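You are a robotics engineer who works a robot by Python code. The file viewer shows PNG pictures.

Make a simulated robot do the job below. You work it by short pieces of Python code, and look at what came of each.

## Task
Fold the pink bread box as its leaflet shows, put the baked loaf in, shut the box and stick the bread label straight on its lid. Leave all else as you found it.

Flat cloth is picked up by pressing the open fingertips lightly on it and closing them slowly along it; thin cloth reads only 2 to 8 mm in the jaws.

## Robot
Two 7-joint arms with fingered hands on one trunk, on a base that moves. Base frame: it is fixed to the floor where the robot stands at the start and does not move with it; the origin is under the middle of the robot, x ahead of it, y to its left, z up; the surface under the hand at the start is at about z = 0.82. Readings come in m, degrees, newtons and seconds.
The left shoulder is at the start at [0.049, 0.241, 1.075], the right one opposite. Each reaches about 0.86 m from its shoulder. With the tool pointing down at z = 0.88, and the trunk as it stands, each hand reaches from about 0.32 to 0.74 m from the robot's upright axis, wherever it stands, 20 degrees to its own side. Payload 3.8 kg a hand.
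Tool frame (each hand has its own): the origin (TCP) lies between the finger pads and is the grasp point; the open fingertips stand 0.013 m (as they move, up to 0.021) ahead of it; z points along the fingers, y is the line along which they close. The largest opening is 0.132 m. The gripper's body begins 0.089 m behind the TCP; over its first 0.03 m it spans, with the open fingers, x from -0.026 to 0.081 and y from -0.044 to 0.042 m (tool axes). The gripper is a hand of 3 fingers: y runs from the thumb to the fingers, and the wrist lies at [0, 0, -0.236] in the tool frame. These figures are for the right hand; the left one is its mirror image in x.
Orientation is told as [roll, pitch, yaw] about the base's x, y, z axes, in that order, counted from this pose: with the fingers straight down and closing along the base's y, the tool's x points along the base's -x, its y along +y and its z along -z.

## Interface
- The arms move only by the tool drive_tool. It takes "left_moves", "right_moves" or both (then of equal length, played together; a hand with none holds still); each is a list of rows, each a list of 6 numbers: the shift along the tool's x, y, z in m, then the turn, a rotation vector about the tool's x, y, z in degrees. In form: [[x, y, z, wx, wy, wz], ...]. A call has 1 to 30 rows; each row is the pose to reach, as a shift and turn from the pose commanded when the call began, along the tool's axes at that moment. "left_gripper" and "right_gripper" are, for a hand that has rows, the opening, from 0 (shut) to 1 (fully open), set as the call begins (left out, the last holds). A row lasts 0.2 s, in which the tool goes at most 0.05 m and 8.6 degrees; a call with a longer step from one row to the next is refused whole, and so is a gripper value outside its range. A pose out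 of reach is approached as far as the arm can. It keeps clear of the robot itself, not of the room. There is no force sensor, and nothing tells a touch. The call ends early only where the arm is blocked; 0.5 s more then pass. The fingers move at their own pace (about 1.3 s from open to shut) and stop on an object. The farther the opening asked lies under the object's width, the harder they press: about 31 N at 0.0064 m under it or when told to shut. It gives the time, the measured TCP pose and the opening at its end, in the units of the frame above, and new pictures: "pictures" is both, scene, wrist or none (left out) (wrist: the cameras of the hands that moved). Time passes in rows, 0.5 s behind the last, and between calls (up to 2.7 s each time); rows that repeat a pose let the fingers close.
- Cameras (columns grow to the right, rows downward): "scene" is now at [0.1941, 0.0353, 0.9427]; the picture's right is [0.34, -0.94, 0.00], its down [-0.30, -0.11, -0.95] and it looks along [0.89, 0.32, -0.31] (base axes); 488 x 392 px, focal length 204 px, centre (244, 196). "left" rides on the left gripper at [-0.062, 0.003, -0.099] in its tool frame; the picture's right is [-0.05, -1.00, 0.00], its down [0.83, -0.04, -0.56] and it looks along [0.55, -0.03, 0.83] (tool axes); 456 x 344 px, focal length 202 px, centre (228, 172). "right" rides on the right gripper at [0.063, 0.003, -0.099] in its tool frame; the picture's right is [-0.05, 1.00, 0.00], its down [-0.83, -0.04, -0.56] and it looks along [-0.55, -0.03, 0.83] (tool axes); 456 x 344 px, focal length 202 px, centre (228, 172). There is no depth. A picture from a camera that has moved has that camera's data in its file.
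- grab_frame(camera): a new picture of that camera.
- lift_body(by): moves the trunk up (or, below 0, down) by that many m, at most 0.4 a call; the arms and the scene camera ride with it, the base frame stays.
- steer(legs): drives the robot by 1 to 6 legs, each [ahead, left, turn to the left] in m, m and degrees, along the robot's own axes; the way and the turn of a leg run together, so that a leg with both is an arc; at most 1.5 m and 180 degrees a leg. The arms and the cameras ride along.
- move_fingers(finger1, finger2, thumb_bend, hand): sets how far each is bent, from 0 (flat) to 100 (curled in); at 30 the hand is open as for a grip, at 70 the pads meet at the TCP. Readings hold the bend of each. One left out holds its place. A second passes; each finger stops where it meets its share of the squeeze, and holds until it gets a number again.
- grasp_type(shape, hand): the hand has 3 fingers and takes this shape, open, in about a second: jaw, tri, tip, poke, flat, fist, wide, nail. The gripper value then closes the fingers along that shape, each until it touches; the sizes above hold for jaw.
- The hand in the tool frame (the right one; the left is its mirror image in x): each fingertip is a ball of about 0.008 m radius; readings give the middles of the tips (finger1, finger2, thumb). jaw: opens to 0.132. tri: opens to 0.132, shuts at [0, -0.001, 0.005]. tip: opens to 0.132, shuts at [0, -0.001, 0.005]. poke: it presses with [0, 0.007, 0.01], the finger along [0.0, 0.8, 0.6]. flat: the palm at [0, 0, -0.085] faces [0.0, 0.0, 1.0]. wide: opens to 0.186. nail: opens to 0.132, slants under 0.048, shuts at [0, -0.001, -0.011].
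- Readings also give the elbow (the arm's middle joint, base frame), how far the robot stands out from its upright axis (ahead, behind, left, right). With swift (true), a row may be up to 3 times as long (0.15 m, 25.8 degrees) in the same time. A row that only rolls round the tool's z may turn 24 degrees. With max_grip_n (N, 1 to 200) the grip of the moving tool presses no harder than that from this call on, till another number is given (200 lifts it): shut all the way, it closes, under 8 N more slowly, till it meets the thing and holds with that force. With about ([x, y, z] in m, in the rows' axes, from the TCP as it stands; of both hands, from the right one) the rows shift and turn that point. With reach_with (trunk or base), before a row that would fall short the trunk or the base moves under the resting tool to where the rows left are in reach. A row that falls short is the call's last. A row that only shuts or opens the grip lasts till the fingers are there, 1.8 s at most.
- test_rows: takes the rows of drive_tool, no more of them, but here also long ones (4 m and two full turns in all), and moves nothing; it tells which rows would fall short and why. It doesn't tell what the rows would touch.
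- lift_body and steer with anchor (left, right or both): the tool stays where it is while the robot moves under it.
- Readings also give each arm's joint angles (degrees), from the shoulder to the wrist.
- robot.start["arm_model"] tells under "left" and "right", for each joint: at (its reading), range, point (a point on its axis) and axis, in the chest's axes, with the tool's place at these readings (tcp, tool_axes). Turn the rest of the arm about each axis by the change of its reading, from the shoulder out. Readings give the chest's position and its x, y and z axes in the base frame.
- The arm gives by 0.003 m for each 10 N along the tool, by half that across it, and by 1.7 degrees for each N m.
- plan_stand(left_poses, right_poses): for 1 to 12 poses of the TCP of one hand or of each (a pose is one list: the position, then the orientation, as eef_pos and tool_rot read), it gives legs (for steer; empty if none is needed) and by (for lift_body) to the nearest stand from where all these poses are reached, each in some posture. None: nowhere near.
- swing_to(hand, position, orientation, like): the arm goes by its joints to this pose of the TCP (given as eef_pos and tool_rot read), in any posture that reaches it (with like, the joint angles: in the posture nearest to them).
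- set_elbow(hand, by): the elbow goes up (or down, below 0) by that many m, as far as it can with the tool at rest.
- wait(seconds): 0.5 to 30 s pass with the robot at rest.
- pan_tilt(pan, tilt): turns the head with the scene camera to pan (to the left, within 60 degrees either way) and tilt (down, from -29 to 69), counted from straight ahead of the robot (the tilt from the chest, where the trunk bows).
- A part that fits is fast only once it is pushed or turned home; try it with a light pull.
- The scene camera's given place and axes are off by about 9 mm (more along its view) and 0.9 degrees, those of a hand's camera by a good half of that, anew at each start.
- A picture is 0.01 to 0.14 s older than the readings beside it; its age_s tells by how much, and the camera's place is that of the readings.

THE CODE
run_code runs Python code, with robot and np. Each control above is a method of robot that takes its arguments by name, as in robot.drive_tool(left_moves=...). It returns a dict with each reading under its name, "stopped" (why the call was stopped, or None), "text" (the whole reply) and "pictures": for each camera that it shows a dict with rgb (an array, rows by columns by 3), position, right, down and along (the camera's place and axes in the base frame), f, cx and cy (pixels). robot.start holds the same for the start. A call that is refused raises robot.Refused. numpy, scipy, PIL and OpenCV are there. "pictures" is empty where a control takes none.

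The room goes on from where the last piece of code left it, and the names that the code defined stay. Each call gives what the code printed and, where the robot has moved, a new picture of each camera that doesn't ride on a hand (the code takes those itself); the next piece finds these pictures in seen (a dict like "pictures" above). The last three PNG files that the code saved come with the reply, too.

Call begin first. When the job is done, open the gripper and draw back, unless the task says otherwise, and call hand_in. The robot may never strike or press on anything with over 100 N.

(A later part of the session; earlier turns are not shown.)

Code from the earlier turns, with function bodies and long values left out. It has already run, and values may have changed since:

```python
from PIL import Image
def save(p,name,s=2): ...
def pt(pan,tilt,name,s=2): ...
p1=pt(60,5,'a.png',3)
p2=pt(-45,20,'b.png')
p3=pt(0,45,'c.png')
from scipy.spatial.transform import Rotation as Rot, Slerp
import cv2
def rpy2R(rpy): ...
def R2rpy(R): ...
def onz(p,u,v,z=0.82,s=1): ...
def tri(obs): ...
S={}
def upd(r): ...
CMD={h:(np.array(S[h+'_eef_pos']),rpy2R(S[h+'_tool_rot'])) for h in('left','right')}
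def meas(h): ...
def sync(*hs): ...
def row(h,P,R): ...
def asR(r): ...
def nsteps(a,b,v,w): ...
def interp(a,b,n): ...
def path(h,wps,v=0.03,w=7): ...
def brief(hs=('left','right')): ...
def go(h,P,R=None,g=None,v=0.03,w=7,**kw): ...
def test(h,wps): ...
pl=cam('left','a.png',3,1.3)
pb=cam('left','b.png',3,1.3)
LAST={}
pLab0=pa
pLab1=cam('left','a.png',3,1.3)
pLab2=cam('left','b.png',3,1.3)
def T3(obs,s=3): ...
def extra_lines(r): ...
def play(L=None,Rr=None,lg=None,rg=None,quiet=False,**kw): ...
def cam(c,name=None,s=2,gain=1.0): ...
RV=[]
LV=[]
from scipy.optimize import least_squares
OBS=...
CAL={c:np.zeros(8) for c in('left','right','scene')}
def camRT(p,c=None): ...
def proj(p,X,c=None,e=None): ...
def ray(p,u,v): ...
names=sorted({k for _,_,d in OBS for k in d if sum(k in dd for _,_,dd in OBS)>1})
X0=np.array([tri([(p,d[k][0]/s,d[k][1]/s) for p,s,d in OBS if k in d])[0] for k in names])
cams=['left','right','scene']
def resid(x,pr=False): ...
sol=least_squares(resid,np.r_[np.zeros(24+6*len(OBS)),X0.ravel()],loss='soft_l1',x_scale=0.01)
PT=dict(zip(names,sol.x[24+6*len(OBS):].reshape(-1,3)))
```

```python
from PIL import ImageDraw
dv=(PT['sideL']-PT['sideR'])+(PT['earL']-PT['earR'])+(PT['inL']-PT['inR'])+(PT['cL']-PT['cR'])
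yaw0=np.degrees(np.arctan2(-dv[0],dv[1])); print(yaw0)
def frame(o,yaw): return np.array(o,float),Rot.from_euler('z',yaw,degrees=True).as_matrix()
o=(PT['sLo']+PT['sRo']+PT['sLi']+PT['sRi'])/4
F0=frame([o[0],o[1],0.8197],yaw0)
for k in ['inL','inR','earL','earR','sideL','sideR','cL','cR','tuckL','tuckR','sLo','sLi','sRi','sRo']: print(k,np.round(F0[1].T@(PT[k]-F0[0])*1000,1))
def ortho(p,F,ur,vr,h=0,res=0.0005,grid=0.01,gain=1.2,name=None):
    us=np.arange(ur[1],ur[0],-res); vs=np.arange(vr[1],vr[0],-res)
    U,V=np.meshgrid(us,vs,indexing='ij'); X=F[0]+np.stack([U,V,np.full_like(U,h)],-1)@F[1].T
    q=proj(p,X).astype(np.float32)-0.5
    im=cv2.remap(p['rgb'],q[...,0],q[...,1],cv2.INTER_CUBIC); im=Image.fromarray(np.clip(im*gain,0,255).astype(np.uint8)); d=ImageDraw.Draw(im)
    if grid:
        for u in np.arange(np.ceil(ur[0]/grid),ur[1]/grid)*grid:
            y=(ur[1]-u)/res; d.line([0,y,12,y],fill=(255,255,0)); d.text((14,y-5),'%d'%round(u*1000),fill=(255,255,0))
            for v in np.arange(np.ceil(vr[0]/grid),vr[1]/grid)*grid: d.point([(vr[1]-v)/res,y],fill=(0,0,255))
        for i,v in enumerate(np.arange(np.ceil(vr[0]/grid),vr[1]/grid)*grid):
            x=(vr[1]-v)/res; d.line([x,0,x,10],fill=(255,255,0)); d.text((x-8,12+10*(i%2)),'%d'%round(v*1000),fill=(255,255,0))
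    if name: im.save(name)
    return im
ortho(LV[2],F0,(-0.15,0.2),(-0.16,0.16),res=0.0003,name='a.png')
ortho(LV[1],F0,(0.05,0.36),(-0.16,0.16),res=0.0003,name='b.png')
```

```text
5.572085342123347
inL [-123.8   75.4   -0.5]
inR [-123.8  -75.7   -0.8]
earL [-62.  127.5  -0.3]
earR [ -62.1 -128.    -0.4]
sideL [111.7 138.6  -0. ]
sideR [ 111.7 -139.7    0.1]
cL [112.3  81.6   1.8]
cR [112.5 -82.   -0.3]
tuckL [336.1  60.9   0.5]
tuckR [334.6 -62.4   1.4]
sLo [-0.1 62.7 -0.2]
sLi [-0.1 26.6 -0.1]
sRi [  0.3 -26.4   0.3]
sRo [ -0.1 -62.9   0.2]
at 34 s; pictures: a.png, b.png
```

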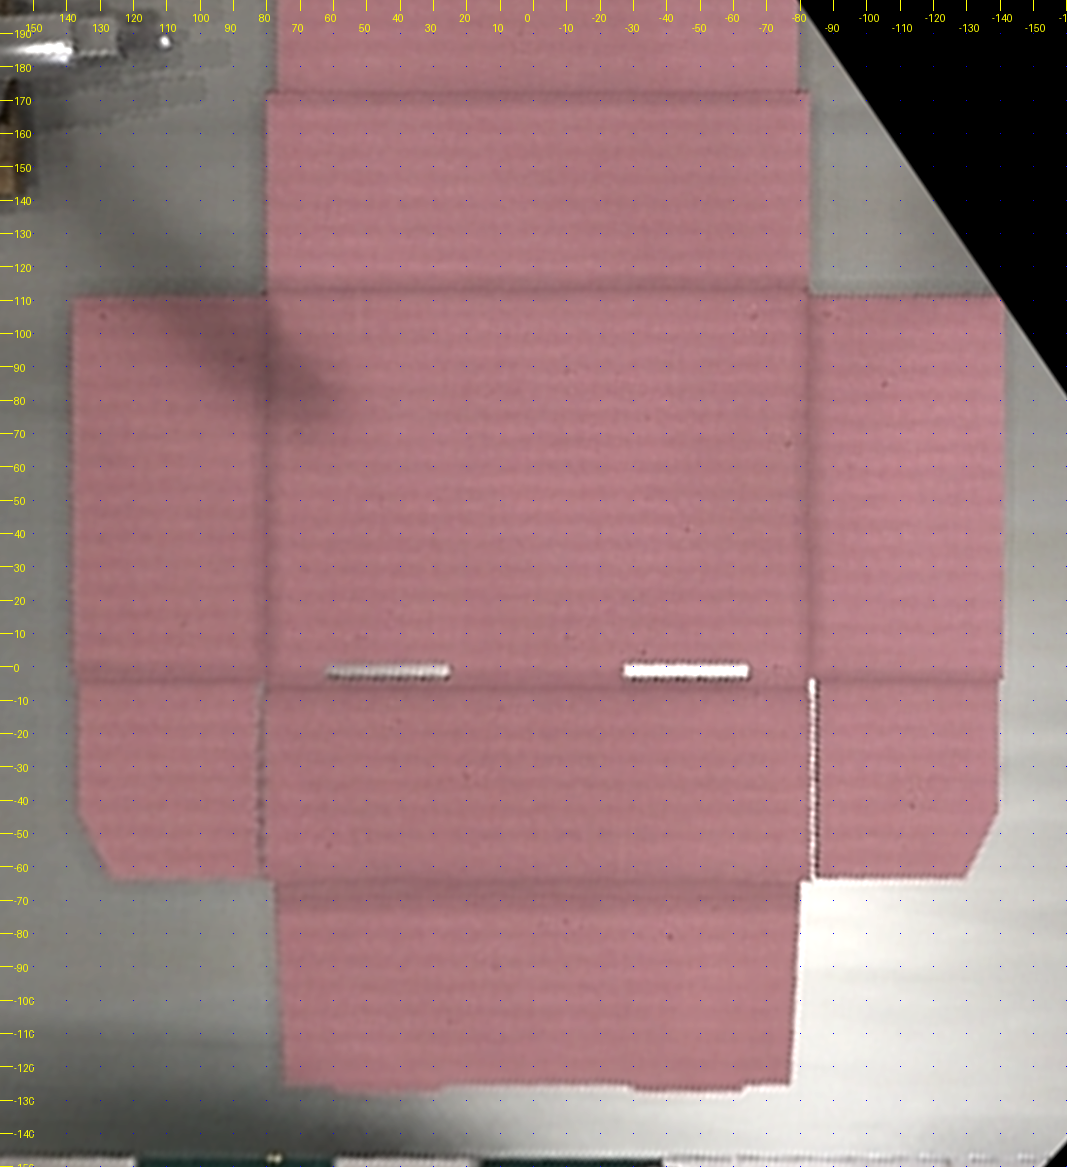

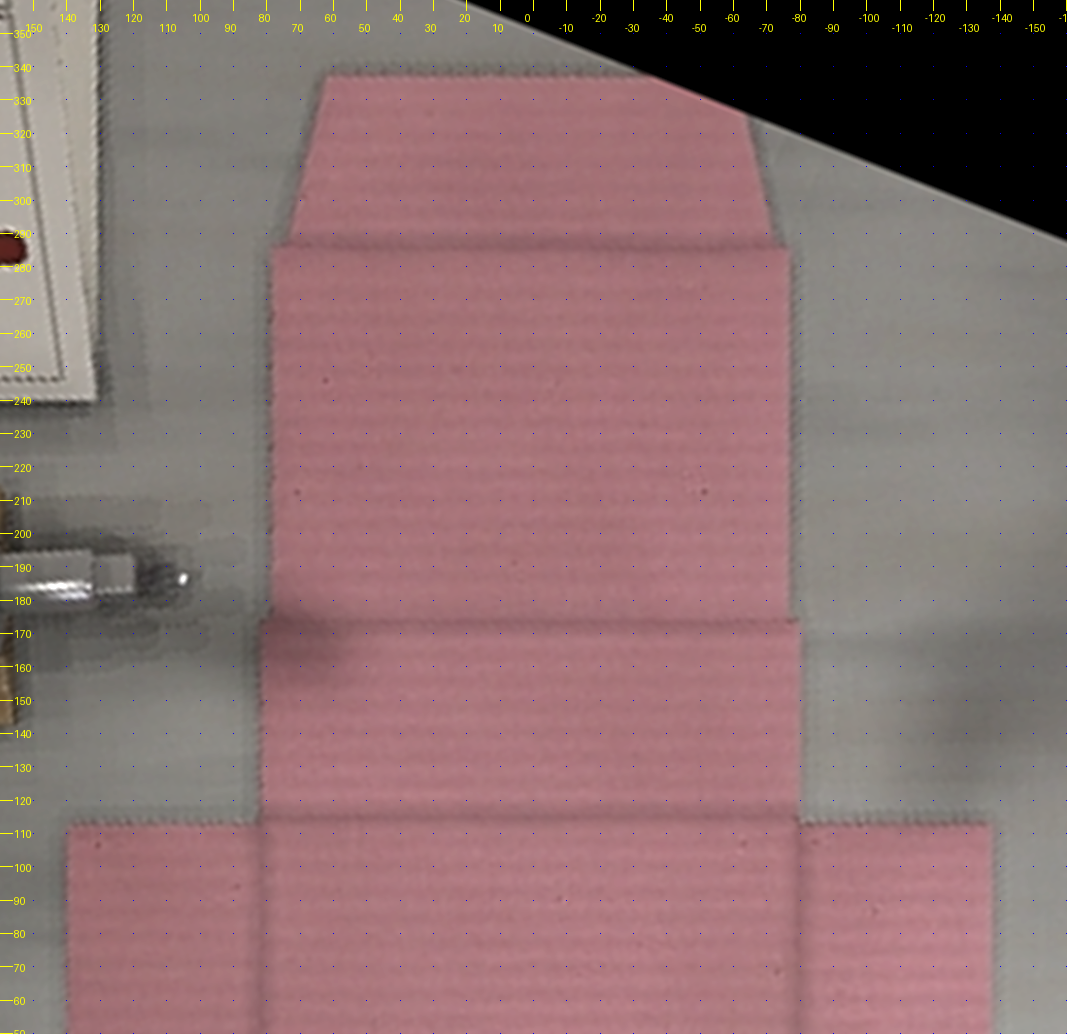

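```python
go('left',[0.42,0.12,1.08],[0,-15,-20])
r=upd(robot.lift_body(by=0.10)); print(r['text']); sync()
r=upd(robot.steer(legs=[[-0.08,-0.02,0]])); print(r['text']); sync()
p=pt(0,35,'a.png')
```

```text
left [0.4191, 0.1233, 1.0777] [0.0, -15.3, -20.1] gap 0.1856 err [-0.9  3.3 -2.3] elb [0.2489, 0.4183, 1.2566] q [-27.0, 143.1, 92.1, 111.2, -63.5, 86.8, -37.8]
time_s: 37.4
left_eef_pos: [0.3865, 0.1195, 1.2448]
left_tool_rot: [3.7, -24.0, -21.1]
left_finger_gap: 0.1856
left_shape: wide
left_bend: [2.0, 2.0, 0.0]
left_fingertips: [[-0.0123, 0.1022, -0.0116], [0.0124, 0.1015, -0.0125], [-0.0002, -0.1012, -0.0168]]
left_joint angles: [-35.9, 146.7, 90.1, 107.0, -63.7, 84.1, -41.1]
left_elbow: [0.1676, 0.408, 1.402]
right_eef_pos: [0.4021, -0.2801, 1.1468]
right_tool_rot: [0.1, 0.0, 0.4]
right_finger_gap: 0.1858
right_shape: wide
right_bend: [2.0, 2.0, 0.0]
right_fingertips: [[0.0117, 0.1019, -0.0132], [-0.0123, 0.1022, -0.0127], [0.0005, -0.1025, -0.0155]]
right_joint angles: [88.3, 76.4, -43.4, 106.4, 108.0, -113.9, -34.4]
right_elbow: [0.2244, -0.4867, 1.256]
trunk travel left (down, up): [-0.475, 0.007]
robot x, y, heading: [0.0004, 0.002, -0.3]
stands out: [0.453, 0.28, 0.474, 0.56]
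chest position: [-0.0095, -0.0006, 1.1776]
chest axes: [[0.9874, 0.0, -0.1581], [0.0, 1.0, 0.0001], [0.1581, -0.0001, 0.9874]]
head pan, tilt: [0.0, 45.1]
the left hand was carried 0.034 m aside
time_s: 39.1
left_eef_pos: [0.3045, 0.1006, 1.2456]
left_tool_rot: [3.6, -24.2, -21.1]
left_finger_gap: 0.1856
left_shape: wide
left_bend: [2.0, 2.0, 0.0]
left_fingertips: [[-0.0123, 0.1022, -0.0116], [0.0124, 0.1015, -0.0125], [-0.0002, -0.1012, -0.0168]]
left_joint angles: [-35.8, 146.7, 90.1, 107.0, -63.7, 84.1, -41.1]
left_elbow: [0.0878, 0.3856, 1.4016]
right_eef_pos: [0.3197, -0.2996, 1.1476]
right_tool_rot: [0.1, 0.0, 0.4]
right_finger_gap: 0.1858
right_shape: wide
right_bend: [2.0, 2.0, 0.0]
right_fingertips: [[0.0117, 0.1019, -0.0132], [-0.0123, 0.1022, -0.0127], [0.0005, -0.1025, -0.0155]]
right_joint angles: [88.4, 76.5, -43.4, 106.4, 108.2, -114.0, -34.3]
right_elbow: [0.147, -0.5095, 1.2572]
trunk travel left (down, up): [-0.475, 0.007]
robot x, y, heading: [-0.0821, -0.0212, -0.1]
stands out: [0.452, 0.28, 0.474, 0.559]
chest position: [-0.0898, -0.0203, 1.178]
chest axes: [[0.9876, 0.0, -0.1567], [0.0, 1.0, -0.0002], [0.1567, 0.0002, 0.9876]]
head pan, tilt: [0.0, 45.1]
{'position': [0.1261, -0.0198, 1.0436], 'right': [0.0005, -1.0, 0.0], 'down': [-0.574, -0.0003, -0.8189], 'along': [0.8189, 0.0004, -0.574], 'f': 204.5, 'cx': 244.0, 'cy': 196.0, 'age_s': 0.106}
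at 40 s; pictures: scene, a.png
```

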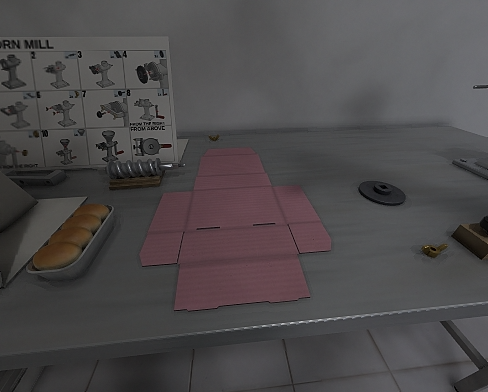

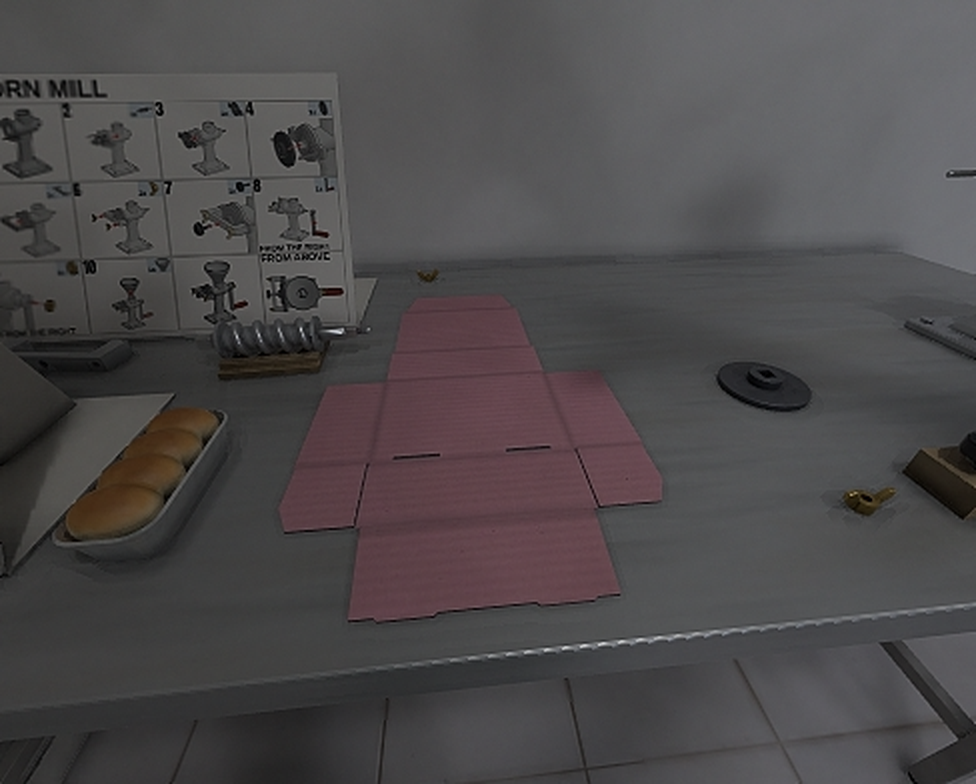

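```python
def pt(pan,tilt,name=None,s=2,gain=1.5):
    r=upd(robot.pan_tilt(pan=pan,tilt=tilt)); p=r['pictures']['scene']; p['cam']='scene'
    if name:
        q=dict(p); q['rgb']=np.clip(p['rgb'].astype(float)*gain,0,255).astype(np.uint8); save(q,name,s)
    return p
p['cam']='scene'
for k in ['inL','inR','sideL','sideR','sLo','sRo']: print(k,proj(p,PT[k])*2)
def crop(p,box,name=None,s=4,gain=1.6,gamma=1.0):
    a=np.clip(255*(p['rgb']/255.)**gamma*gain,0,255).astype(np.uint8)
    im=Image.fromarray(a).crop(box); im=im.resize((im.width*s,im.height*s),Image.LANCZOS)
    if name: im.save(name)
    return im
def sheet(ims,name,cols=2):
    w=max(i.width for i in ims);h=max(i.height for i in ims);rows=(len(ims)+cols-1)//cols
    o=Image.new('RGB',(w*cols,h*rows))
    for k,i in enumerate(ims): o.paste(i,((k%cols)*w,(k//cols)*h))
    o.save(name)
go('left',[0.33,0.2,1.25],[0,-15,-10])
r=upd(robot.grasp_type(shape='nail',hand='right'))
go('right',[0.29,-0.02,0.99],[0,0,0])
pt(0,5)
ims=[]
for g in (1,0.5,0.3,0.0):
    play(Rr=[CMD['right']]*2,rg=g,quiet=True,max_grip_n=5); upd(robot.wait(seconds=0.7))
    print(g,S['right_finger_gap'],S['right_bend'],S['right_fingertips'])
    q=cam('scene'); ims.append(crop(q,(114,70,374,290),s=3,gain=2.2))
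sheet(ims,'a.png')
```

```text
inL [347.0485 622.6552]
inR [620.1314 595.3936]
sideL [326.0769 386.9451]
sideR [598.1589 371.2228]
sLo [392.6283 459.8634]
sRo [549.7722 448.1954]
left [0.3264, 0.2006, 1.2507] [0.1, -15.1, -9.9] gap 0.1856 err [-3.6  0.6  0.7] elb [0.0768, 0.4179, 1.384] q [-39.3, 140.1, 86.1, 95.7, -60.1, 94.0, -49.5]
right [0.2894, -0.0201, 0.9917] [-0.2, 0.1, -0.2] gap 0.131 err [-0.6 -0.1  1.7] elb [0.2711, -0.318, 1.2144] q [97.4, 36.3, -70.2, 107.7, 94.5, -92.0, 2.1]
1 0.131 [30.0, 30.0, 24.0] [[0.0122, 0.0743, 0.0057], [-0.0124, 0.0747, 0.0051], [0.0001, -0.0751, 0.0029]]
0.5 0.0663 [51.0, 51.0, 45.0] [[0.0117, 0.0404, 0.0016], [-0.0121, 0.0411, 0.0008], [0.0003, -0.0415, 0.0002]]
0.3 0.0394 [62.0, 62.0, 46.0] [[0.012, 0.0268, -0.0108], [-0.0125, 0.0266, -0.0108], [0.0002, -0.0283, -0.0125]]
0.0 0.0 [77.0, 77.0, 88.0] [[0.012, 0.0041, -0.012], [-0.0127, 0.0029, -0.0115], [0.0, -0.0063, -0.013]]
at 56 s; pictures: scene, a.png
```

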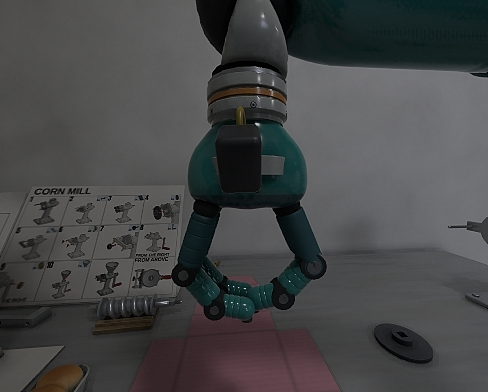

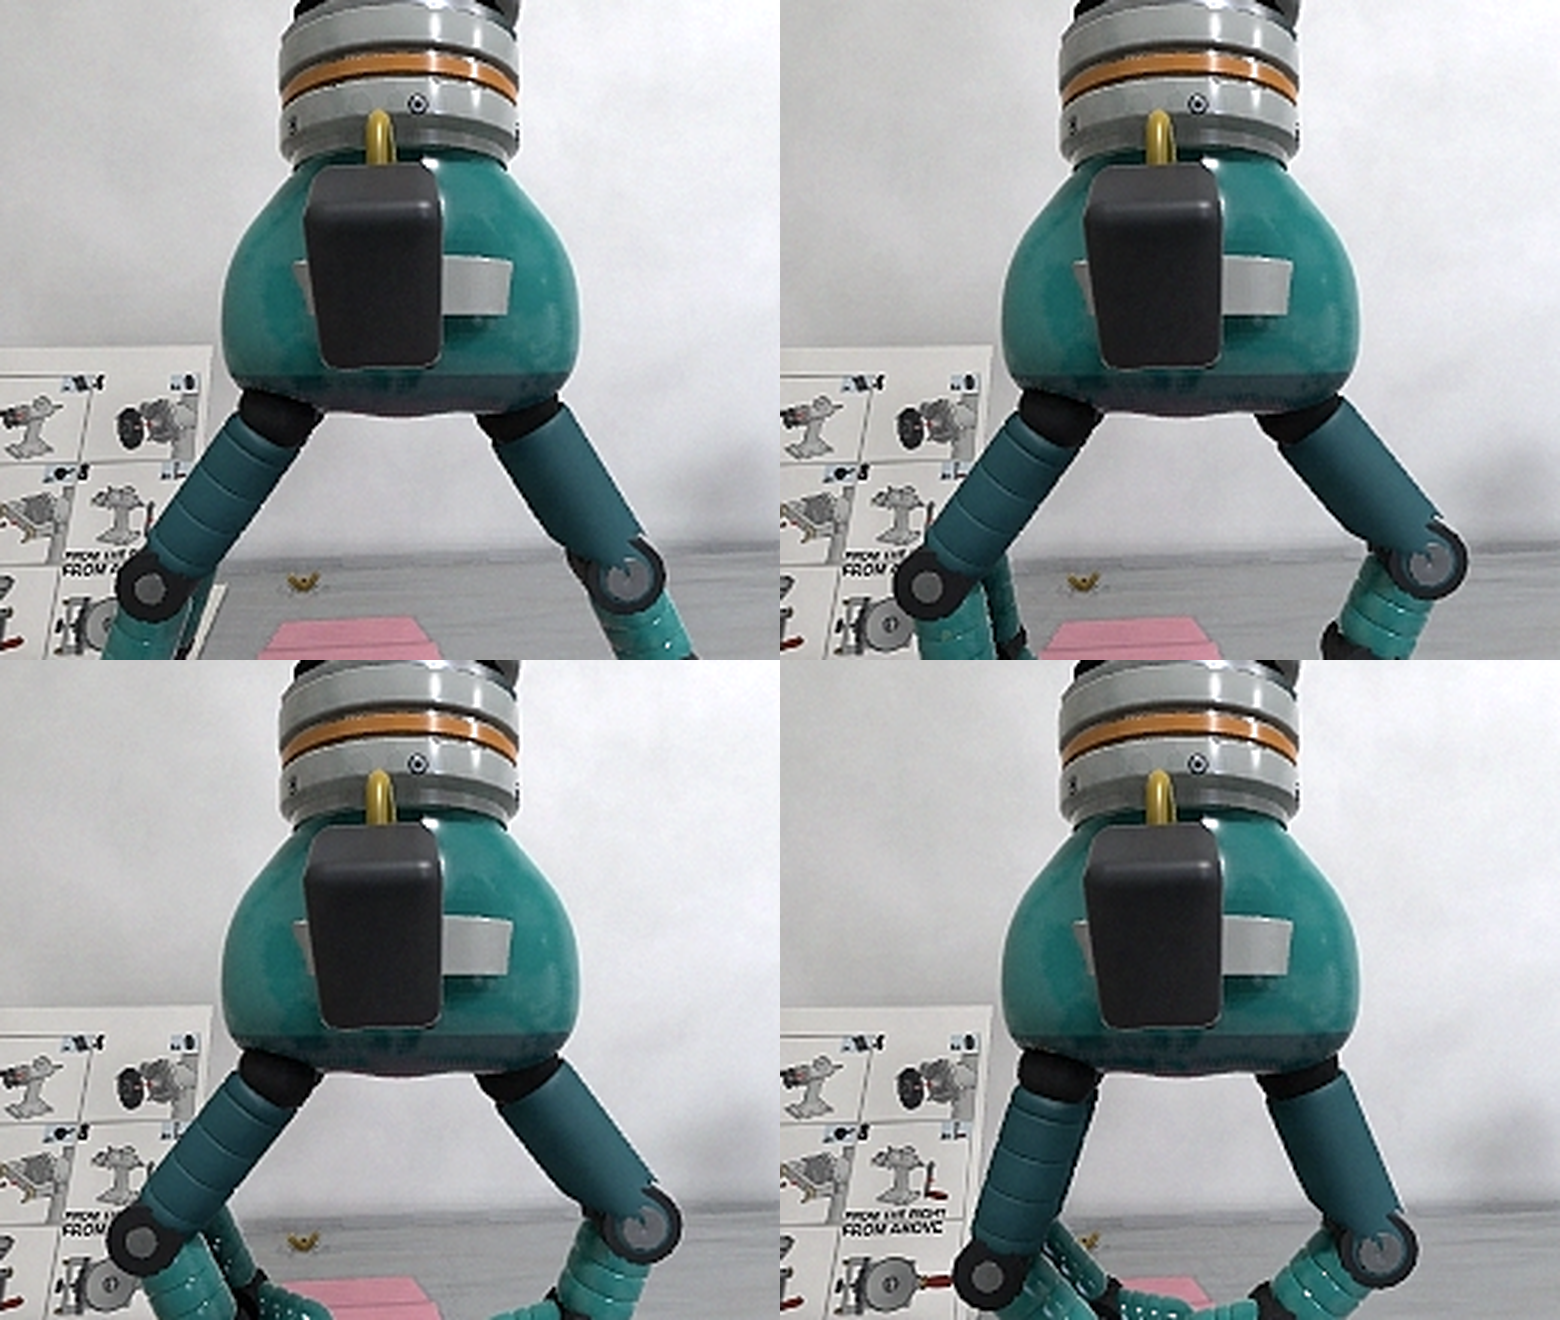

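```python
go('right',[0.27,-0.02,1.07],[0,0,0],g=0.3)
pt(0,0)
SH={}
def toolgrid(q,h,name=None,yr=(-0.11,0.11),zr=(-0.11,0.035),res=0.0003,x=0.0):
    P,R=meas(h); F=(P+R[:,0]*x,np.array([-R[:,2],R[:,1],R[:,0]]).T)
    return ortho(q,F,(-zr[1],-zr[0]),yr,res=res,gain=2.2,name=name)
ims=[]
for sh,g in (('nail',0.3),('nail',0.5),('jaw',0.0),('jaw',0.3),('poke',None),('flat',None)):
    upd(robot.grasp_type(shape=sh,hand='right'))
    if g is not None: play(Rr=[CMD['right']]*2,rg=g,quiet=True,max_grip_n=5); upd(robot.wait(seconds=0.7))
    print(sh,g,S['right_finger_gap'],S['right_bend'],S['right_fingertips'])
    q=cam('scene'); SH[(sh,g)]=q; ims.append(toolgrid(q,'right'))
sheet(ims,'a.png')
```

```text
right [0.2737, -0.019, 1.0712] [-0.1, 0.0, -0.1] gap 0.0349 err [3.7 1.  1.2] elb [0.2591, -0.3145, 1.2628] q [104.8, 38.3, -64.4, 107.7, 103.9, -97.4, 3.7]
nail 0.3 0.0402 [62.0, 62.0, 46.0] [[0.0122, 0.0282, -0.0114], [-0.0118, 0.0282, -0.0113], [0.0008, -0.0286, -0.0114]]
nail 0.5 0.0656 [51.0, 51.0, 44.0] [[0.0124, 0.0407, 0.001], [-0.0119, 0.0404, 0.0007], [0.0001, -0.0428, 0.0]]
jaw 0.0 0.0 [72.0, 72.0, 71.0] [[0.011, 0.0037, 0.0043], [-0.0124, 0.0029, 0.0043], [0.0004, -0.0067, 0.0034]]
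jaw 0.3 0.0397 [58.0, 58.0, 58.0] [[0.0119, 0.0285, 0.005], [-0.0123, 0.0281, 0.0047], [0.0007, -0.0296, 0.0042]]
poke None 0.0 [73.0, 73.0, 100.0] [[0.012, 0.0151, -0.0183], [-0.012, 0.0153, -0.0178], [-0.0006, 0.0269, -0.0128]]
flat None 0.0 [62.0, 62.0, 16.0] [[0.0119, 0.0133, 0.0151], [-0.0123, 0.0123, 0.0156], [0.0003, 0.0208, 0.002]]
at 80 s; pictures: scene, a.png
```

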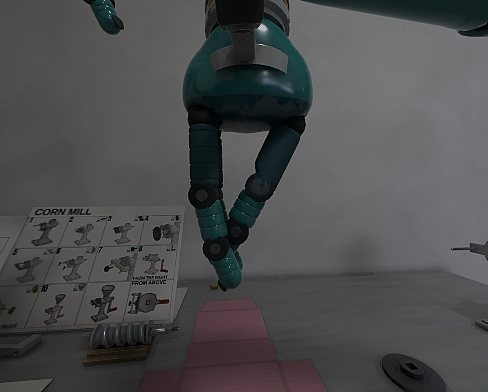

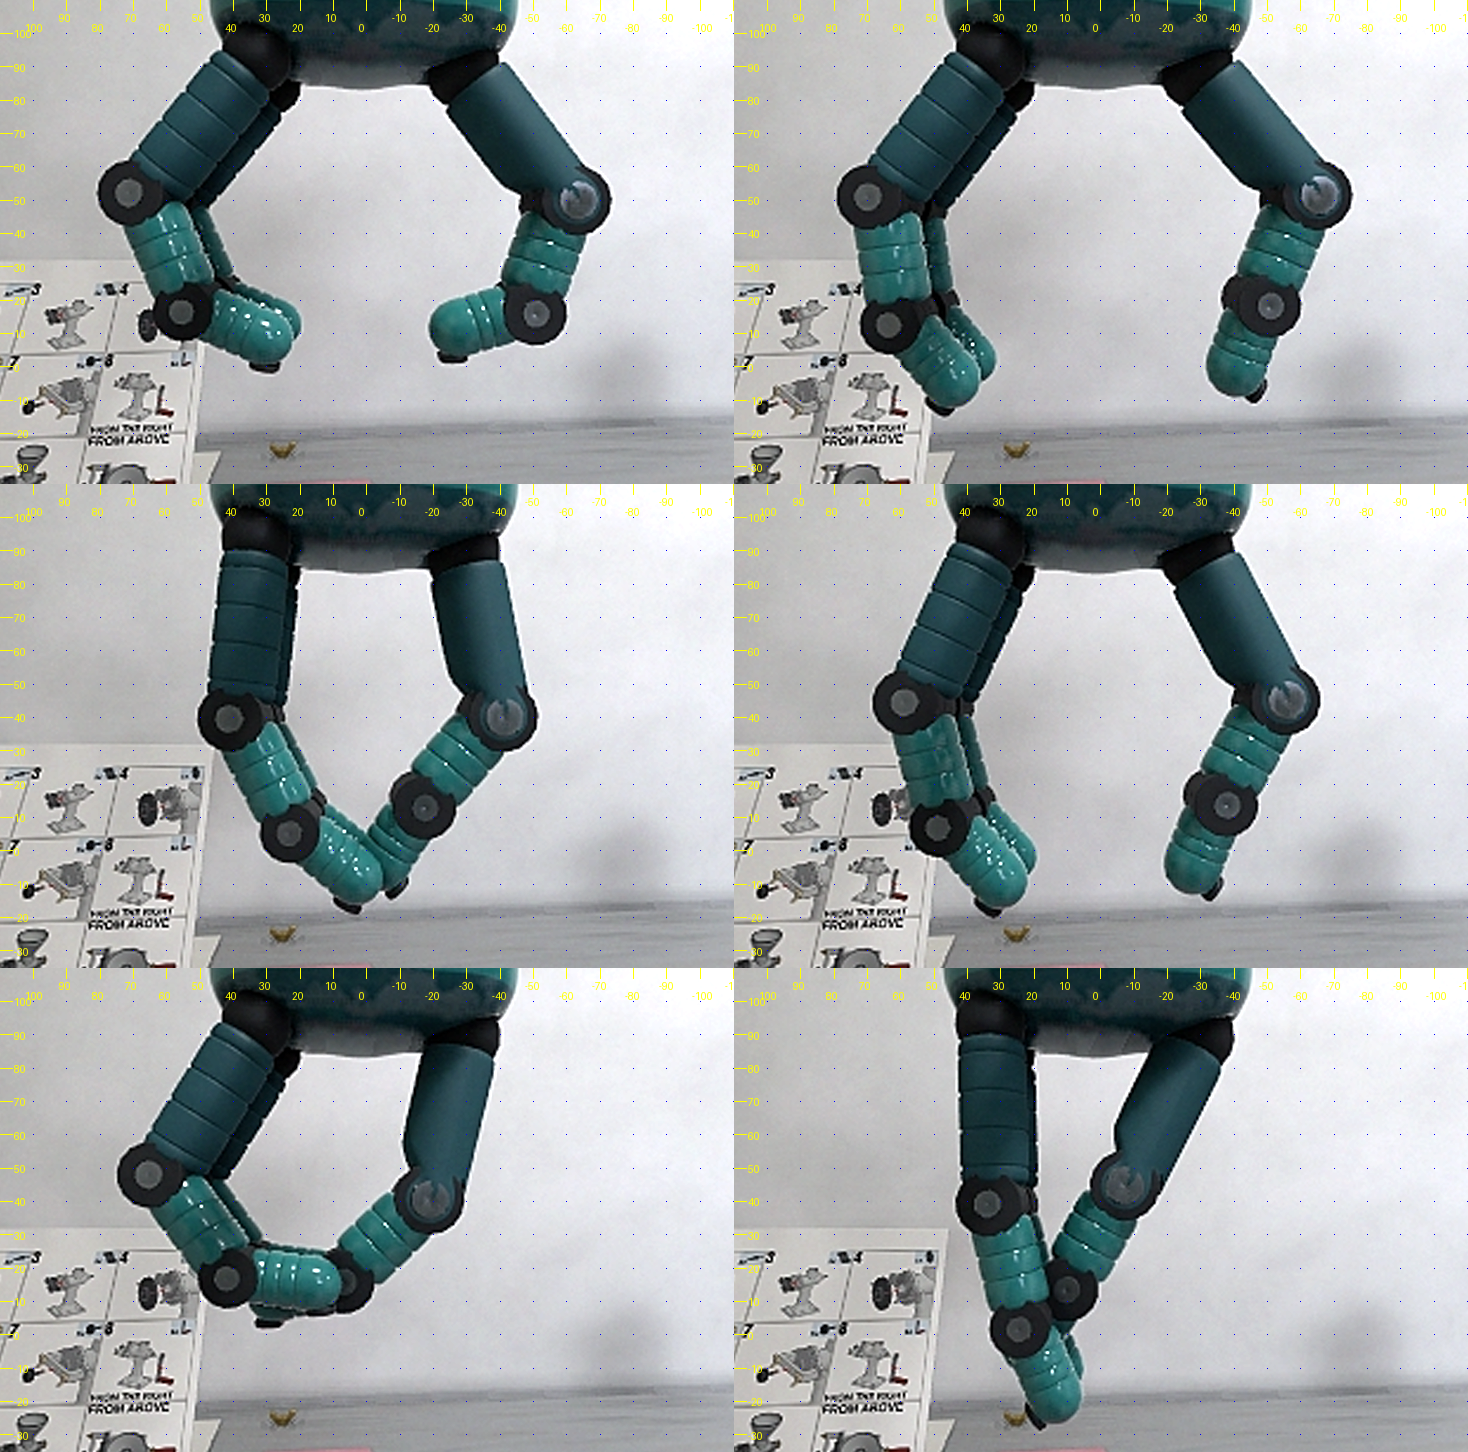

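```python
AM=robot.start['arm_model']
def chest(): return np.array(S['chest position']),np.array(S['chest axes']).T
def fk(h,q,ch=None,full=False):
    m=AM[h]; R=np.eye(3); t=np.zeros(3); pts=[];axs=[]
    for i in range(7):
        a=np.array(m['axis'][i]);a=a/np.linalg.norm(a); p=np.array(m['point'][i])
        pts.append(R@p+t); axs.append(R@a)
        Ri=Rot.from_rotvec(a*np.radians(q[i]-m['at'][i])).as_matrix()
        t=R@(p-Ri@p)+t; R=R@Ri
    P=R@np.array(m['tcp'])+t; RT=R@np.array(m['tool_axes']).T
    c,C=ch or chest()
    if full: return c+C@P,C@RT,c+np.array(pts)@C.T,np.array(axs)@C.T
    return c+C@P,C@RT
for h in('left','right'):
    P,R=fk(h,S[h+'_joint angles']); print(P,R2rpy(R),S[h+'_eef_pos'],S[h+'_tool_rot'])
def ik(h,P,R,q0,ch=None,it=60,center=0.02):
    rg=np.array(AM[h]['range']); lo,hi=rg[:,0]+2,rg[:,1]-2; q=np.clip(np.array(q0,float),lo,hi); mid=(lo+hi)/2; half=(hi-lo)/2
    for k in range(it):
        p,r,pts,ax=fk(h,q,ch,True)
        e=np.r_[np.array(P)-p,0.3*Rot.from_matrix(R@r.T).as_rotvec()]
        J=np.vstack([np.cross(ax,p-pts).T,0.3*ax.T])
        free=np.ones(7)
        for _ in range(3):
            Jf=J*free; Ji=Jf.T@np.linalg.inv(Jf@Jf.T+1e-4*np.eye(6)); s=(q-mid)/half
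            dq=np.degrees(Ji@e+(np.eye(7)-Ji@Jf)@(-center*10*s**5*free)*(k<it-8))
            bad=((q<=lo)&(dq<0))|((q>=hi)&(dq>0))
            if not bad.any(): break
            free[bad]=0
        dq*=min(1,15/max(np.abs(dq).max(),1e-9)); q=np.clip(q+dq,lo,hi)
        if np.abs(dq).max()<0.02: break
    p,r,pts,ax=fk(h,q,ch,True)
    return q,np.linalg.norm(p-P),np.degrees(Rot.from_matrix(R@r.T).magnitude()),pts[3]
def margin(h,q):
    rg=np.array(AM[h]['range']); return np.minimum(q-rg[:,0],rg[:,1]-q).min()
def iks(h,P,R,ch=None,n=14,seed=0):
    rng=np.random.default_rng(seed); rg=np.array(AM[h]['range']); out=[]
    for k in range(n):
        q0=S[h+'_joint angles'] if k==0 else rg[:,0]+(rg[:,1]-rg[:,0])*(0.15+0.7*rng.random(7))
        q,e,a,el=ik(h,P,R,q0,ch)
        if e<0.002 and a<1 and all(np.abs(q-o[0]).max()>25 for o in out): out.append((q,margin(h,q),el))
    return sorted(out,key=lambda o:-o[1])
for h in('left','right'):
    print(h)
    for o in iks(h,[0.38,0.0,0.84],rpy2R([0,0,0])): print(np.round(o[0]),round(o[1]),o[2])
# table edge
q=LV[0]; e1=onz(q,200,748,0.818,3); e2=onz(q,1150,691,0.818,3); print(F0[1].T@(e1-F0[0]),F0[1].T@(e2-F0[0]))
q=RV[0]; e1=onz(q,0,177,0.818,3); e2=onz(q,1075,0,0.818,3); print(F0[1].T@(e1-F0[0]),F0[1].T@(e2-F0[0]))
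```

```text
[0.3276 0.1997 1.25  ] [  0.1561 -15.0996  -9.9532] [0.3271, 0.2006, 1.2506] [0.2, -15.2, -9.9]
[ 0.2741 -0.0202  1.0714] [ 0.0001 -0.0079 -0.2261] [0.274, -0.019, 1.0709] [-0.1, 0.1, -0.1]
left
[ 90.  32. -87.  86. -94.  74. -17.] 41 [0.2699 0.2657 1.1582]
right
[ 90.  25. -85.  80.  86. -76. -16.] 39 [ 0.2723 -0.2694  1.1493]
[ 89.  25. -83.  80. -96.  78. 164.] 8 [ 0.2712 -0.2708  1.142 ]
[-0.1461  0.4904 -0.0017] [-0.1497 -0.265  -0.0017]
[-0.1473 -0.3574 -0.0017] [-0.1468  0.2176 -0.0017]
at 80 s; pictures: none, as the robot has not moved
```

```python
TZ=0.8197
FT=frame(F0[0]+F0[1]@[-0.1475,0,0],yaw0)   # table frame: origin on the edge, board top height
def W(F,*x): return F[0]+F[1]@np.array(x,float).ravel()
def L_(F,X): return F[1].T@(np.array(X)-F[0])
def steer_to(x,y,hd):
    x0,y0,h0=S['robot x, y, heading']; c,s=np.cos(np.radians(h0)),np.sin(np.radians(h0)); dx,dy=x-x0,y-y0
    legs=[[c*dx+s*dy,-s*dx+c*dy,0]]
    if abs(hd-h0)>0.7: legs.append([0,0,hd-h0])
    r=upd(robot.steer(legs=legs)); sync(); print(S['robot x, y, heading'],r['stopped'],extra_lines(r))
upd(robot.grasp_type(shape='jaw',hand='right')); upd(robot.grasp_type(shape='jaw',hand='left'))
go('right',[0.33,-0.2,1.07],[0,0,0])
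st=W(FT,-0.43,0,0); steer_to(st[0],st[1],yaw0)
Mx=np.diag([-1.,1,1]); My=np.diag([1.,-1,1])
def ori(h,z,y,F=None):
    F=F or FT
    z=np.array(z,float);z/=np.linalg.norm(z); y=np.array(y,float); y-=z*(y@z); y/=np.linalg.norm(y)
    return F[1]@np.array([np.cross(y,z),y,z]).T
Pl=W(FT,0.0,0.17,0.26); Rl=ori('left',[0,0,-1],[0,-1,0])
for o in iks('left',Pl,Rl): print(np.round(o[0]),round(o[1]),o[2])
brief()
```

```text
right [0.3323, -0.2007, 1.0701] [0.1, 0.0, -0.3] gap 0.1315 err [ 2.3 -0.7  0.1] elb [0.196, -0.4638, 1.2467] q [93.3, 65.5, -60.0, 111.0, 103.4, -99.8, -21.8]
[-0.2074, -0.0564, 5.6] None []
[111.  66. -82. 107. 111. -89. -26.] 26 [0.0234 0.3917 1.3121]
[ 126.   65. -103.  107.  -62.   78.  149.] 23 [0.0075 0.3735 1.3634]
[ 153.  -21.  143.  106. -114.  -82. -132.] 2 [-0.0147 -0.0477  1.3454]
left [0.1801, 0.2053, 1.25] [0.2, -15.2, -4.3] gap 0.1315 err [0. 0. 0.] elb [-0.0919, 0.3971, 1.3811] q [-39.0, 140.1, 86.2, 95.9, -60.2, 94.1, -49.3]
right [0.224, -0.1933, 1.0709] [0.0, -0.1, 5.4] gap 0.1315 err [0. 0. 0.] elb [0.1138, -0.4696, 1.2503] q [93.4, 65.4, -60.1, 111.0, 103.4, -99.9, -21.6]
at 86 s; pictures: scene
```

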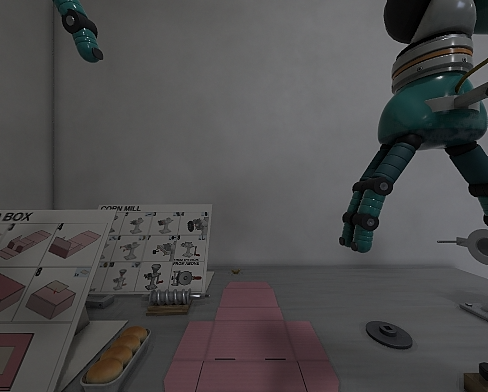

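```python
def swing(h,P,R,like=None):
    a=dict(hand=h,position=list(map(float,P)),orientation=list(map(float,R2rpy(asR(R)))))
    if like is not None: a['like']=list(map(float,like))
    r=upd(robot.swing_to(**a)); print(r['stopped'],extra_lines(r)); sync(h); brief([h]); return r
Pl=W(FT,-0.04,0.18,0.33)
q,e,a,el=ik('left',Pl,Rl,[105,66,-70,107,111,-95,-26]); print(q,e,a,el)
swing('left',Pl,Rl,q)
pt(0,35,'a.png')
```

```text
[121.0461  71.311  -82.4903 109.8673 119.8234 -93.8016 -25.499 ] 7.286003875143961e-08 1.476634677431355e-05 [-0.0111  0.4     1.3517]
None []
left [0.1643, 0.1611, 1.1495] [0.0, 0.0, -174.2] gap 0.1314 err [0. 0. 0.] elb [-0.0151, 0.396, 1.3611] q [126.4, 71.9, -88.1, 110.1, 121.7, -91.6, -26.6]
at 97 s; pictures: scene, a.png
```

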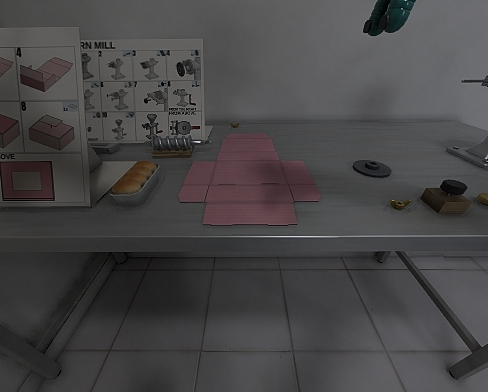

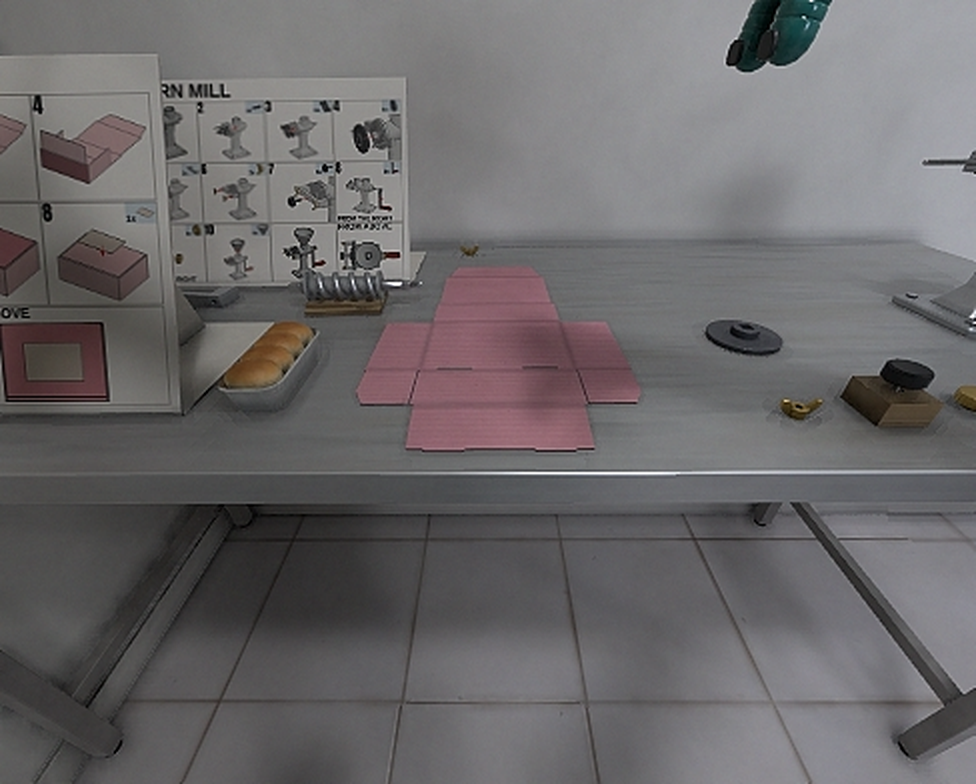

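```python
def settle(h,P=None,R=None,n=2):
    P=CMD[h][0] if P is None else np.array(P); R=CMD[h][1] if R is None else asR(R)
    for i in range(n):
        upd(robot.wait(seconds=0.5)); sync(h)
        if np.linalg.norm(CMD[h][0]-P)<0.0006 and np.degrees(Rot.from_matrix(CMD[h][1].T@R).magnitude())<0.3: break
        go(h,P,R,quiet=True)
def tips(h,F=None):
    P,R=meas(h); X=P+np.array(S[h+'_fingertips'])@R.T
    return X if F is None else (X-F[0])@F[1]
Rd=ori('right',[0,0,-1],[0,1,0])
P=W(F0,0.08,0,0.04)
print(test('right',[(P,Rd),(W(F0,0.08,0,0.01),Rd),(W(F0,-0.1,0,0.01),Rd)]))
go('right',W(F0,0.06,-0.02,0.15),Rd,g=0.7,quiet=True)
go('right',P,Rd); settle('right',P,Rd)
for z in (0.022,0.018,0.016,0.015,0.014,0.013,0.012):
    go('right',W(F0,0.08,0,z),Rd,quiet=True); print(z,L_(F0,meas('right')[0])*1000,S['right_tool_rot'],S['right_bend'],np.round(tips('right',F0)[:,2]*1000,1),S['right_finger_gap'])
q=cam('scene'); crop(q,(144,80,344,260),'a.png',s=5)
```

```text
right hand would fall short: row 1, 2, 3 (row 1: the arm is stretched; short by 0.058 m and 0.0 degrees; another posture of the arm reaches the last pose; with reach_with the robot looks for a place from which the rows are in reach)
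right fingertips at the last pose, as now bent (base frame): [[0.248, 0.06, 0.824], [0.272, 0.063, 0.823], [0.275, -0.087, 0.825]]
NOTE ['right hand out of reach, approached as far as the arm can: row 10 (row 10: the arm is stretched; short by 0.018 m and 0.0 degrees)']
STOPPED None
right [0.4177, -0.0294, 0.9782] [0.0, 0.0, 5.4] gap 0.092 err [-11.7 -13.9   8.5] elb [0.1489, -0.1584, 1.2036] q [103.4, 8.6, -70.4, 13.7, 88.2, -91.9, -63.9]
NOTE ['right hand out of reach, approached as far as the arm can: row 1 (row 1: the arm is stretched; short by 0.02 m and 0.0 degrees)']
STOPPED None
right [0.4177, -0.0281, 0.9694] [0.0, -0.1, 5.4] gap 0.092 err [-29.6 -34.5 109.7] elb [0.1514, -0.1566, 1.205] q [102.7, 8.0, -70.4, 13.2, 87.9, -91.1, -64.0]
NOTE ['right hand out of reach, approached as far as the arm can: row 1 (row 1: the arm is stretched; short by 0.026 m and 0.0 degrees)']
STOPPED None
right [0.4187, -0.0264, 0.9644] [0.0, 0.0, 5.4] gap 0.092 err [-28.6 -32.8 104.7] elb [0.1459, -0.1587, 1.1995] q [102.5, 7.6, -70.4, 12.8, 87.8, -90.8, -64.1]
NOTE ['right hand out of reach, approached as far as the arm can: row 1 (row 1: the arm is stretched; short by 0.024 m and 0.0 degrees)']
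STOPPED None
right [0.4164, -0.0266, 0.9612] [0.0, 0.0, 5.4] gap 0.092 err [-30.9 -33.  101.5] elb [0.1464, -0.1552, 1.1989] q [102.3, 7.4, -70.4, 12.5, 87.6, -90.5, -64.3]
NOTE ['right hand out of reach, approached as far as the arm can: row 1 (row 1: the arm is stretched; short by 0.022 m and 0.0 degrees)']
STOPPED None
right [0.4167, -0.0251, 0.959] [-0.1, -0.1, 5.5] gap 0.092 err [-30.6 -31.5 117.3] elb [0.1499, -0.1566, 1.1957] q [102.3, 7.9, -73.4, 13.8, 90.5, -89.8, -63.5]
0.022 [ 46.4548 -28.3675 139.3   ] [-0.1, -0.1, 5.5] [42.0, 42.0, 42.0] [134.6 134.6 135.9] 0.092
NOTE ['right hand out of reach, approached as far as the arm can: row 1 (row 1: the arm is stretched; short by 0.023 m and 0.0 degrees)']
STOPPED None
right [0.4175, -0.0253, 0.9539] [0.0, 0.0, 5.4] gap 0.092 err [-29.8 -31.7 116.2] elb [0.1478, -0.1566, 1.1937] q [101.9, 7.6, -73.3, 13.4, 90.3, -89.5, -63.7]
0.018 [ 47.2316 -28.6443 134.2   ] [0.0, 0.0, 5.4] [42.0, 42.0, 42.0] [129.6 129.6 130.7] 0.092
NOTE ['right hand out of reach, approached as far as the arm can: row 1 (row 1: the arm is stretched; short by 0.021 m and 0.0 degrees)']
STOPPED None
right [0.4172, -0.0254, 0.9501] [0.0, -0.1, 5.4] gap 0.092 err [-30.1 -31.8 114.4] elb [0.1444, -0.153, 1.1918] q [101.7, 7.1, -73.3, 12.7, 90.2, -89.1, -64.0]
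0.016 [ 46.9233 -28.7147 130.4   ] [0.0, -0.1, 5.4] [42.0, 42.0, 42.0] [125.8 125.8 126.9] 0.092
NOTE ['right hand out of reach, approached as far as the arm can: row 1 (row 1: the arm is stretched; short by 0.021 m and 0.0 degrees)']
STOPPED None
right [0.4156, -0.0251, 0.9471] [0.0, -0.1, 5.4] gap 0.092 err [-31.7 -31.5 112.4] elb [0.1473, -0.1541, 1.1895] q [101.4, 6.8, -73.3, 12.2, 90.0, -88.8, -64.3]
0.015 [ 45.36   -28.2607 127.4   ] [0.0, -0.1, 5.4] [42.0, 42.0, 42.0] [122.8 122.8 123.9] 0.092
NOTE ['right hand out of reach, approached as far as the arm can: row 1 (row 1: the arm is stretched; short by 0.022 m and 0.0 degrees)']
STOPPED None
right [0.4167, -0.0248, 0.9429] [0.0, 0.0, 5.4] gap 0.092 err [-30.6 -31.2 109.2] elb [0.1454, -0.1485, 1.1853] q [101.2, 6.3, -73.3, 11.5, 89.9, -88.5, -64.6]
0.014 [ 46.4839 -28.0689 123.2   ] [0.0, 0.0, 5.4] [42.0, 42.0, 42.0] [118.6 118.6 119.7] 0.092
NOTE ['right hand out of reach, approached as far as the arm can: row 1 (row 1: the arm is stretched; short by 0.028 m and 0.0 degrees)']
STOPPED None
right [0.4174, -0.0249, 0.9396] [0.0, 0.0, 5.4] gap 0.092 err [-29.9 -31.3 106.9] elb [0.142, -0.1521, 1.1853] q [101.0, 6.2, -73.3, 11.4, 89.8, -88.3, -64.6]
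0.013 [ 47.1709 -28.2364 119.9   ] [0.0, 0.0, 5.4] [42.0, 42.0, 42.0] [115.3 115.3 116.4] 0.092
NOTE ['right hand out of reach, approached as far as the arm can: row 1 (row 1: the arm is stretched; short by 0.027 m and 0.0 degrees)']
STOPPED None
right [0.4156, -0.0241, 0.9377] [0.0, -0.1, 5.4] gap 0.092 err [-31.7 -30.5 106. ] elb [0.1447, -0.1509, 1.1839] q [100.8, 6.0, -73.2, 11.3, 89.8, -88.0, -64.6]
0.012 [ 45.4571 -27.2654 118.    ] [0.0, -0.1, 5.4] [42.0, 42.0, 42.0] [113.4 113.4 114.5] 0.092
at 106 s; pictures: scene, a.png
```

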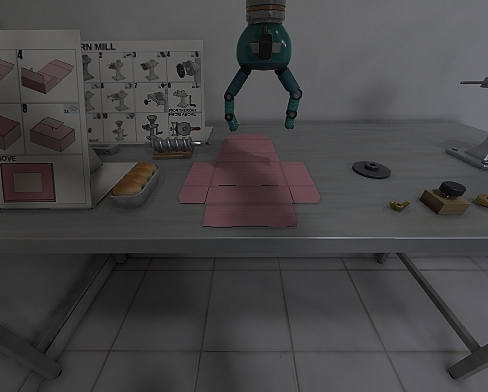

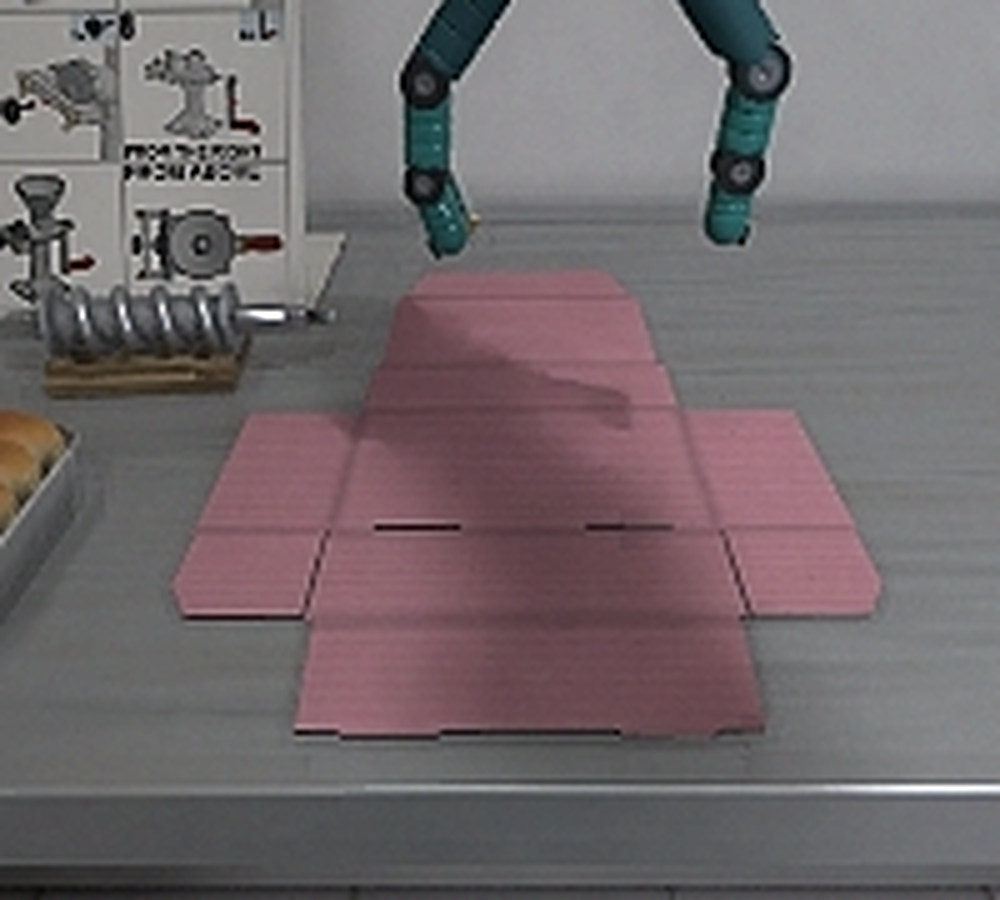

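```python
class Bad(Exception): pass
_play2=play
def play(*a,soft=False,**k):
    r=_play2(*a,**k)
    if r['bad'] and not soft: raise Bad('move failed')
    return r
go('right',W(F0,-0.06,-0.03,0.13),Rd,quiet=True)
go('left',W(FT,-0.06,0.15,0.30),Rl,quiet=True)
st=W(FT,-0.34,0,0); steer_to(st[0],st[1],yaw0)
P=W(F0,0.07,0,0.04)
t=test('right',[(P,Rd),(W(F0,0.07,0,0.01),Rd),(W(F0,-0.1,0,0.01),Rd)]); print(t)
assert 'every row' in t
go('right',P,Rd); settle('right',P,Rd)
for z in (0.022,0.018,0.016,0.015,0.014,0.013,0.012):
    go('right',W(F0,0.07,0,z),Rd,quiet=True); print(z,L_(F0,meas('right')[0])*1000,S['right_tool_rot'],S['right_bend'],np.round(tips('right',F0)[:,2]*1000,1),S['right_finger_gap'])
q=cam('scene'); crop(q,(144,100,344,280),'a.png',s=5)
```

```text
[-0.1148, -0.0431, 5.5] None []
every row is in reach
right fingertips at the last pose, as now bent (base frame): [[0.252, 0.041, 0.824], [0.276, 0.044, 0.824], [0.274, -0.066, 0.825]]
right [0.44, 0.004, 0.8604] [-0.2, 0.2, 5.6] gap 0.092 err [ 2.6 -1.4  0.7] elb [0.253, -0.2243, 1.148] q [90.6, 18.4, -78.8, 51.4, 87.9, -80.7, -38.8]
0.022 [72.8052 -0.2934 22.5   ] [-0.3, -0.3, 5.9] [42.0, 42.0, 42.0] [17.6 17.7 19.3] 0.092
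0.018 [71.5988  0.7285 17.9   ] [-0.2, -0.3, 5.9] [42.0, 42.0, 42.0] [13.  13.2 14.6] 0.092
0.016 [70.2078 -0.1405 16.3   ] [-0.3, -0.3, 5.9] [42.0, 42.0, 42.0] [11.4 11.5 13.1] 0.092
0.015 [70.3559  0.3474 16.1   ] [-0.2, -0.3, 5.9] [42.0, 42.0, 42.0] [11.2 11.4 12.8] 0.0918
0.014 [72.0673  0.3814 16.1   ] [0.1, -0.3, 5.7] [42.0, 42.0, 42.0] [11.5 11.7 12.5] 0.0915
0.013 [71.8294  0.0027 15.8   ] [0.3, -0.3, 5.7] [42.0, 42.0, 42.0] [11.4 11.6 12. ] 0.0916
0.012 [71.8391  0.1022 15.7   ] [0.3, -0.3, 5.7] [42.0, 42.0, 42.0] [11.3 11.5 11.9] 0.0919
at 117 s; pictures: scene, a.png
```

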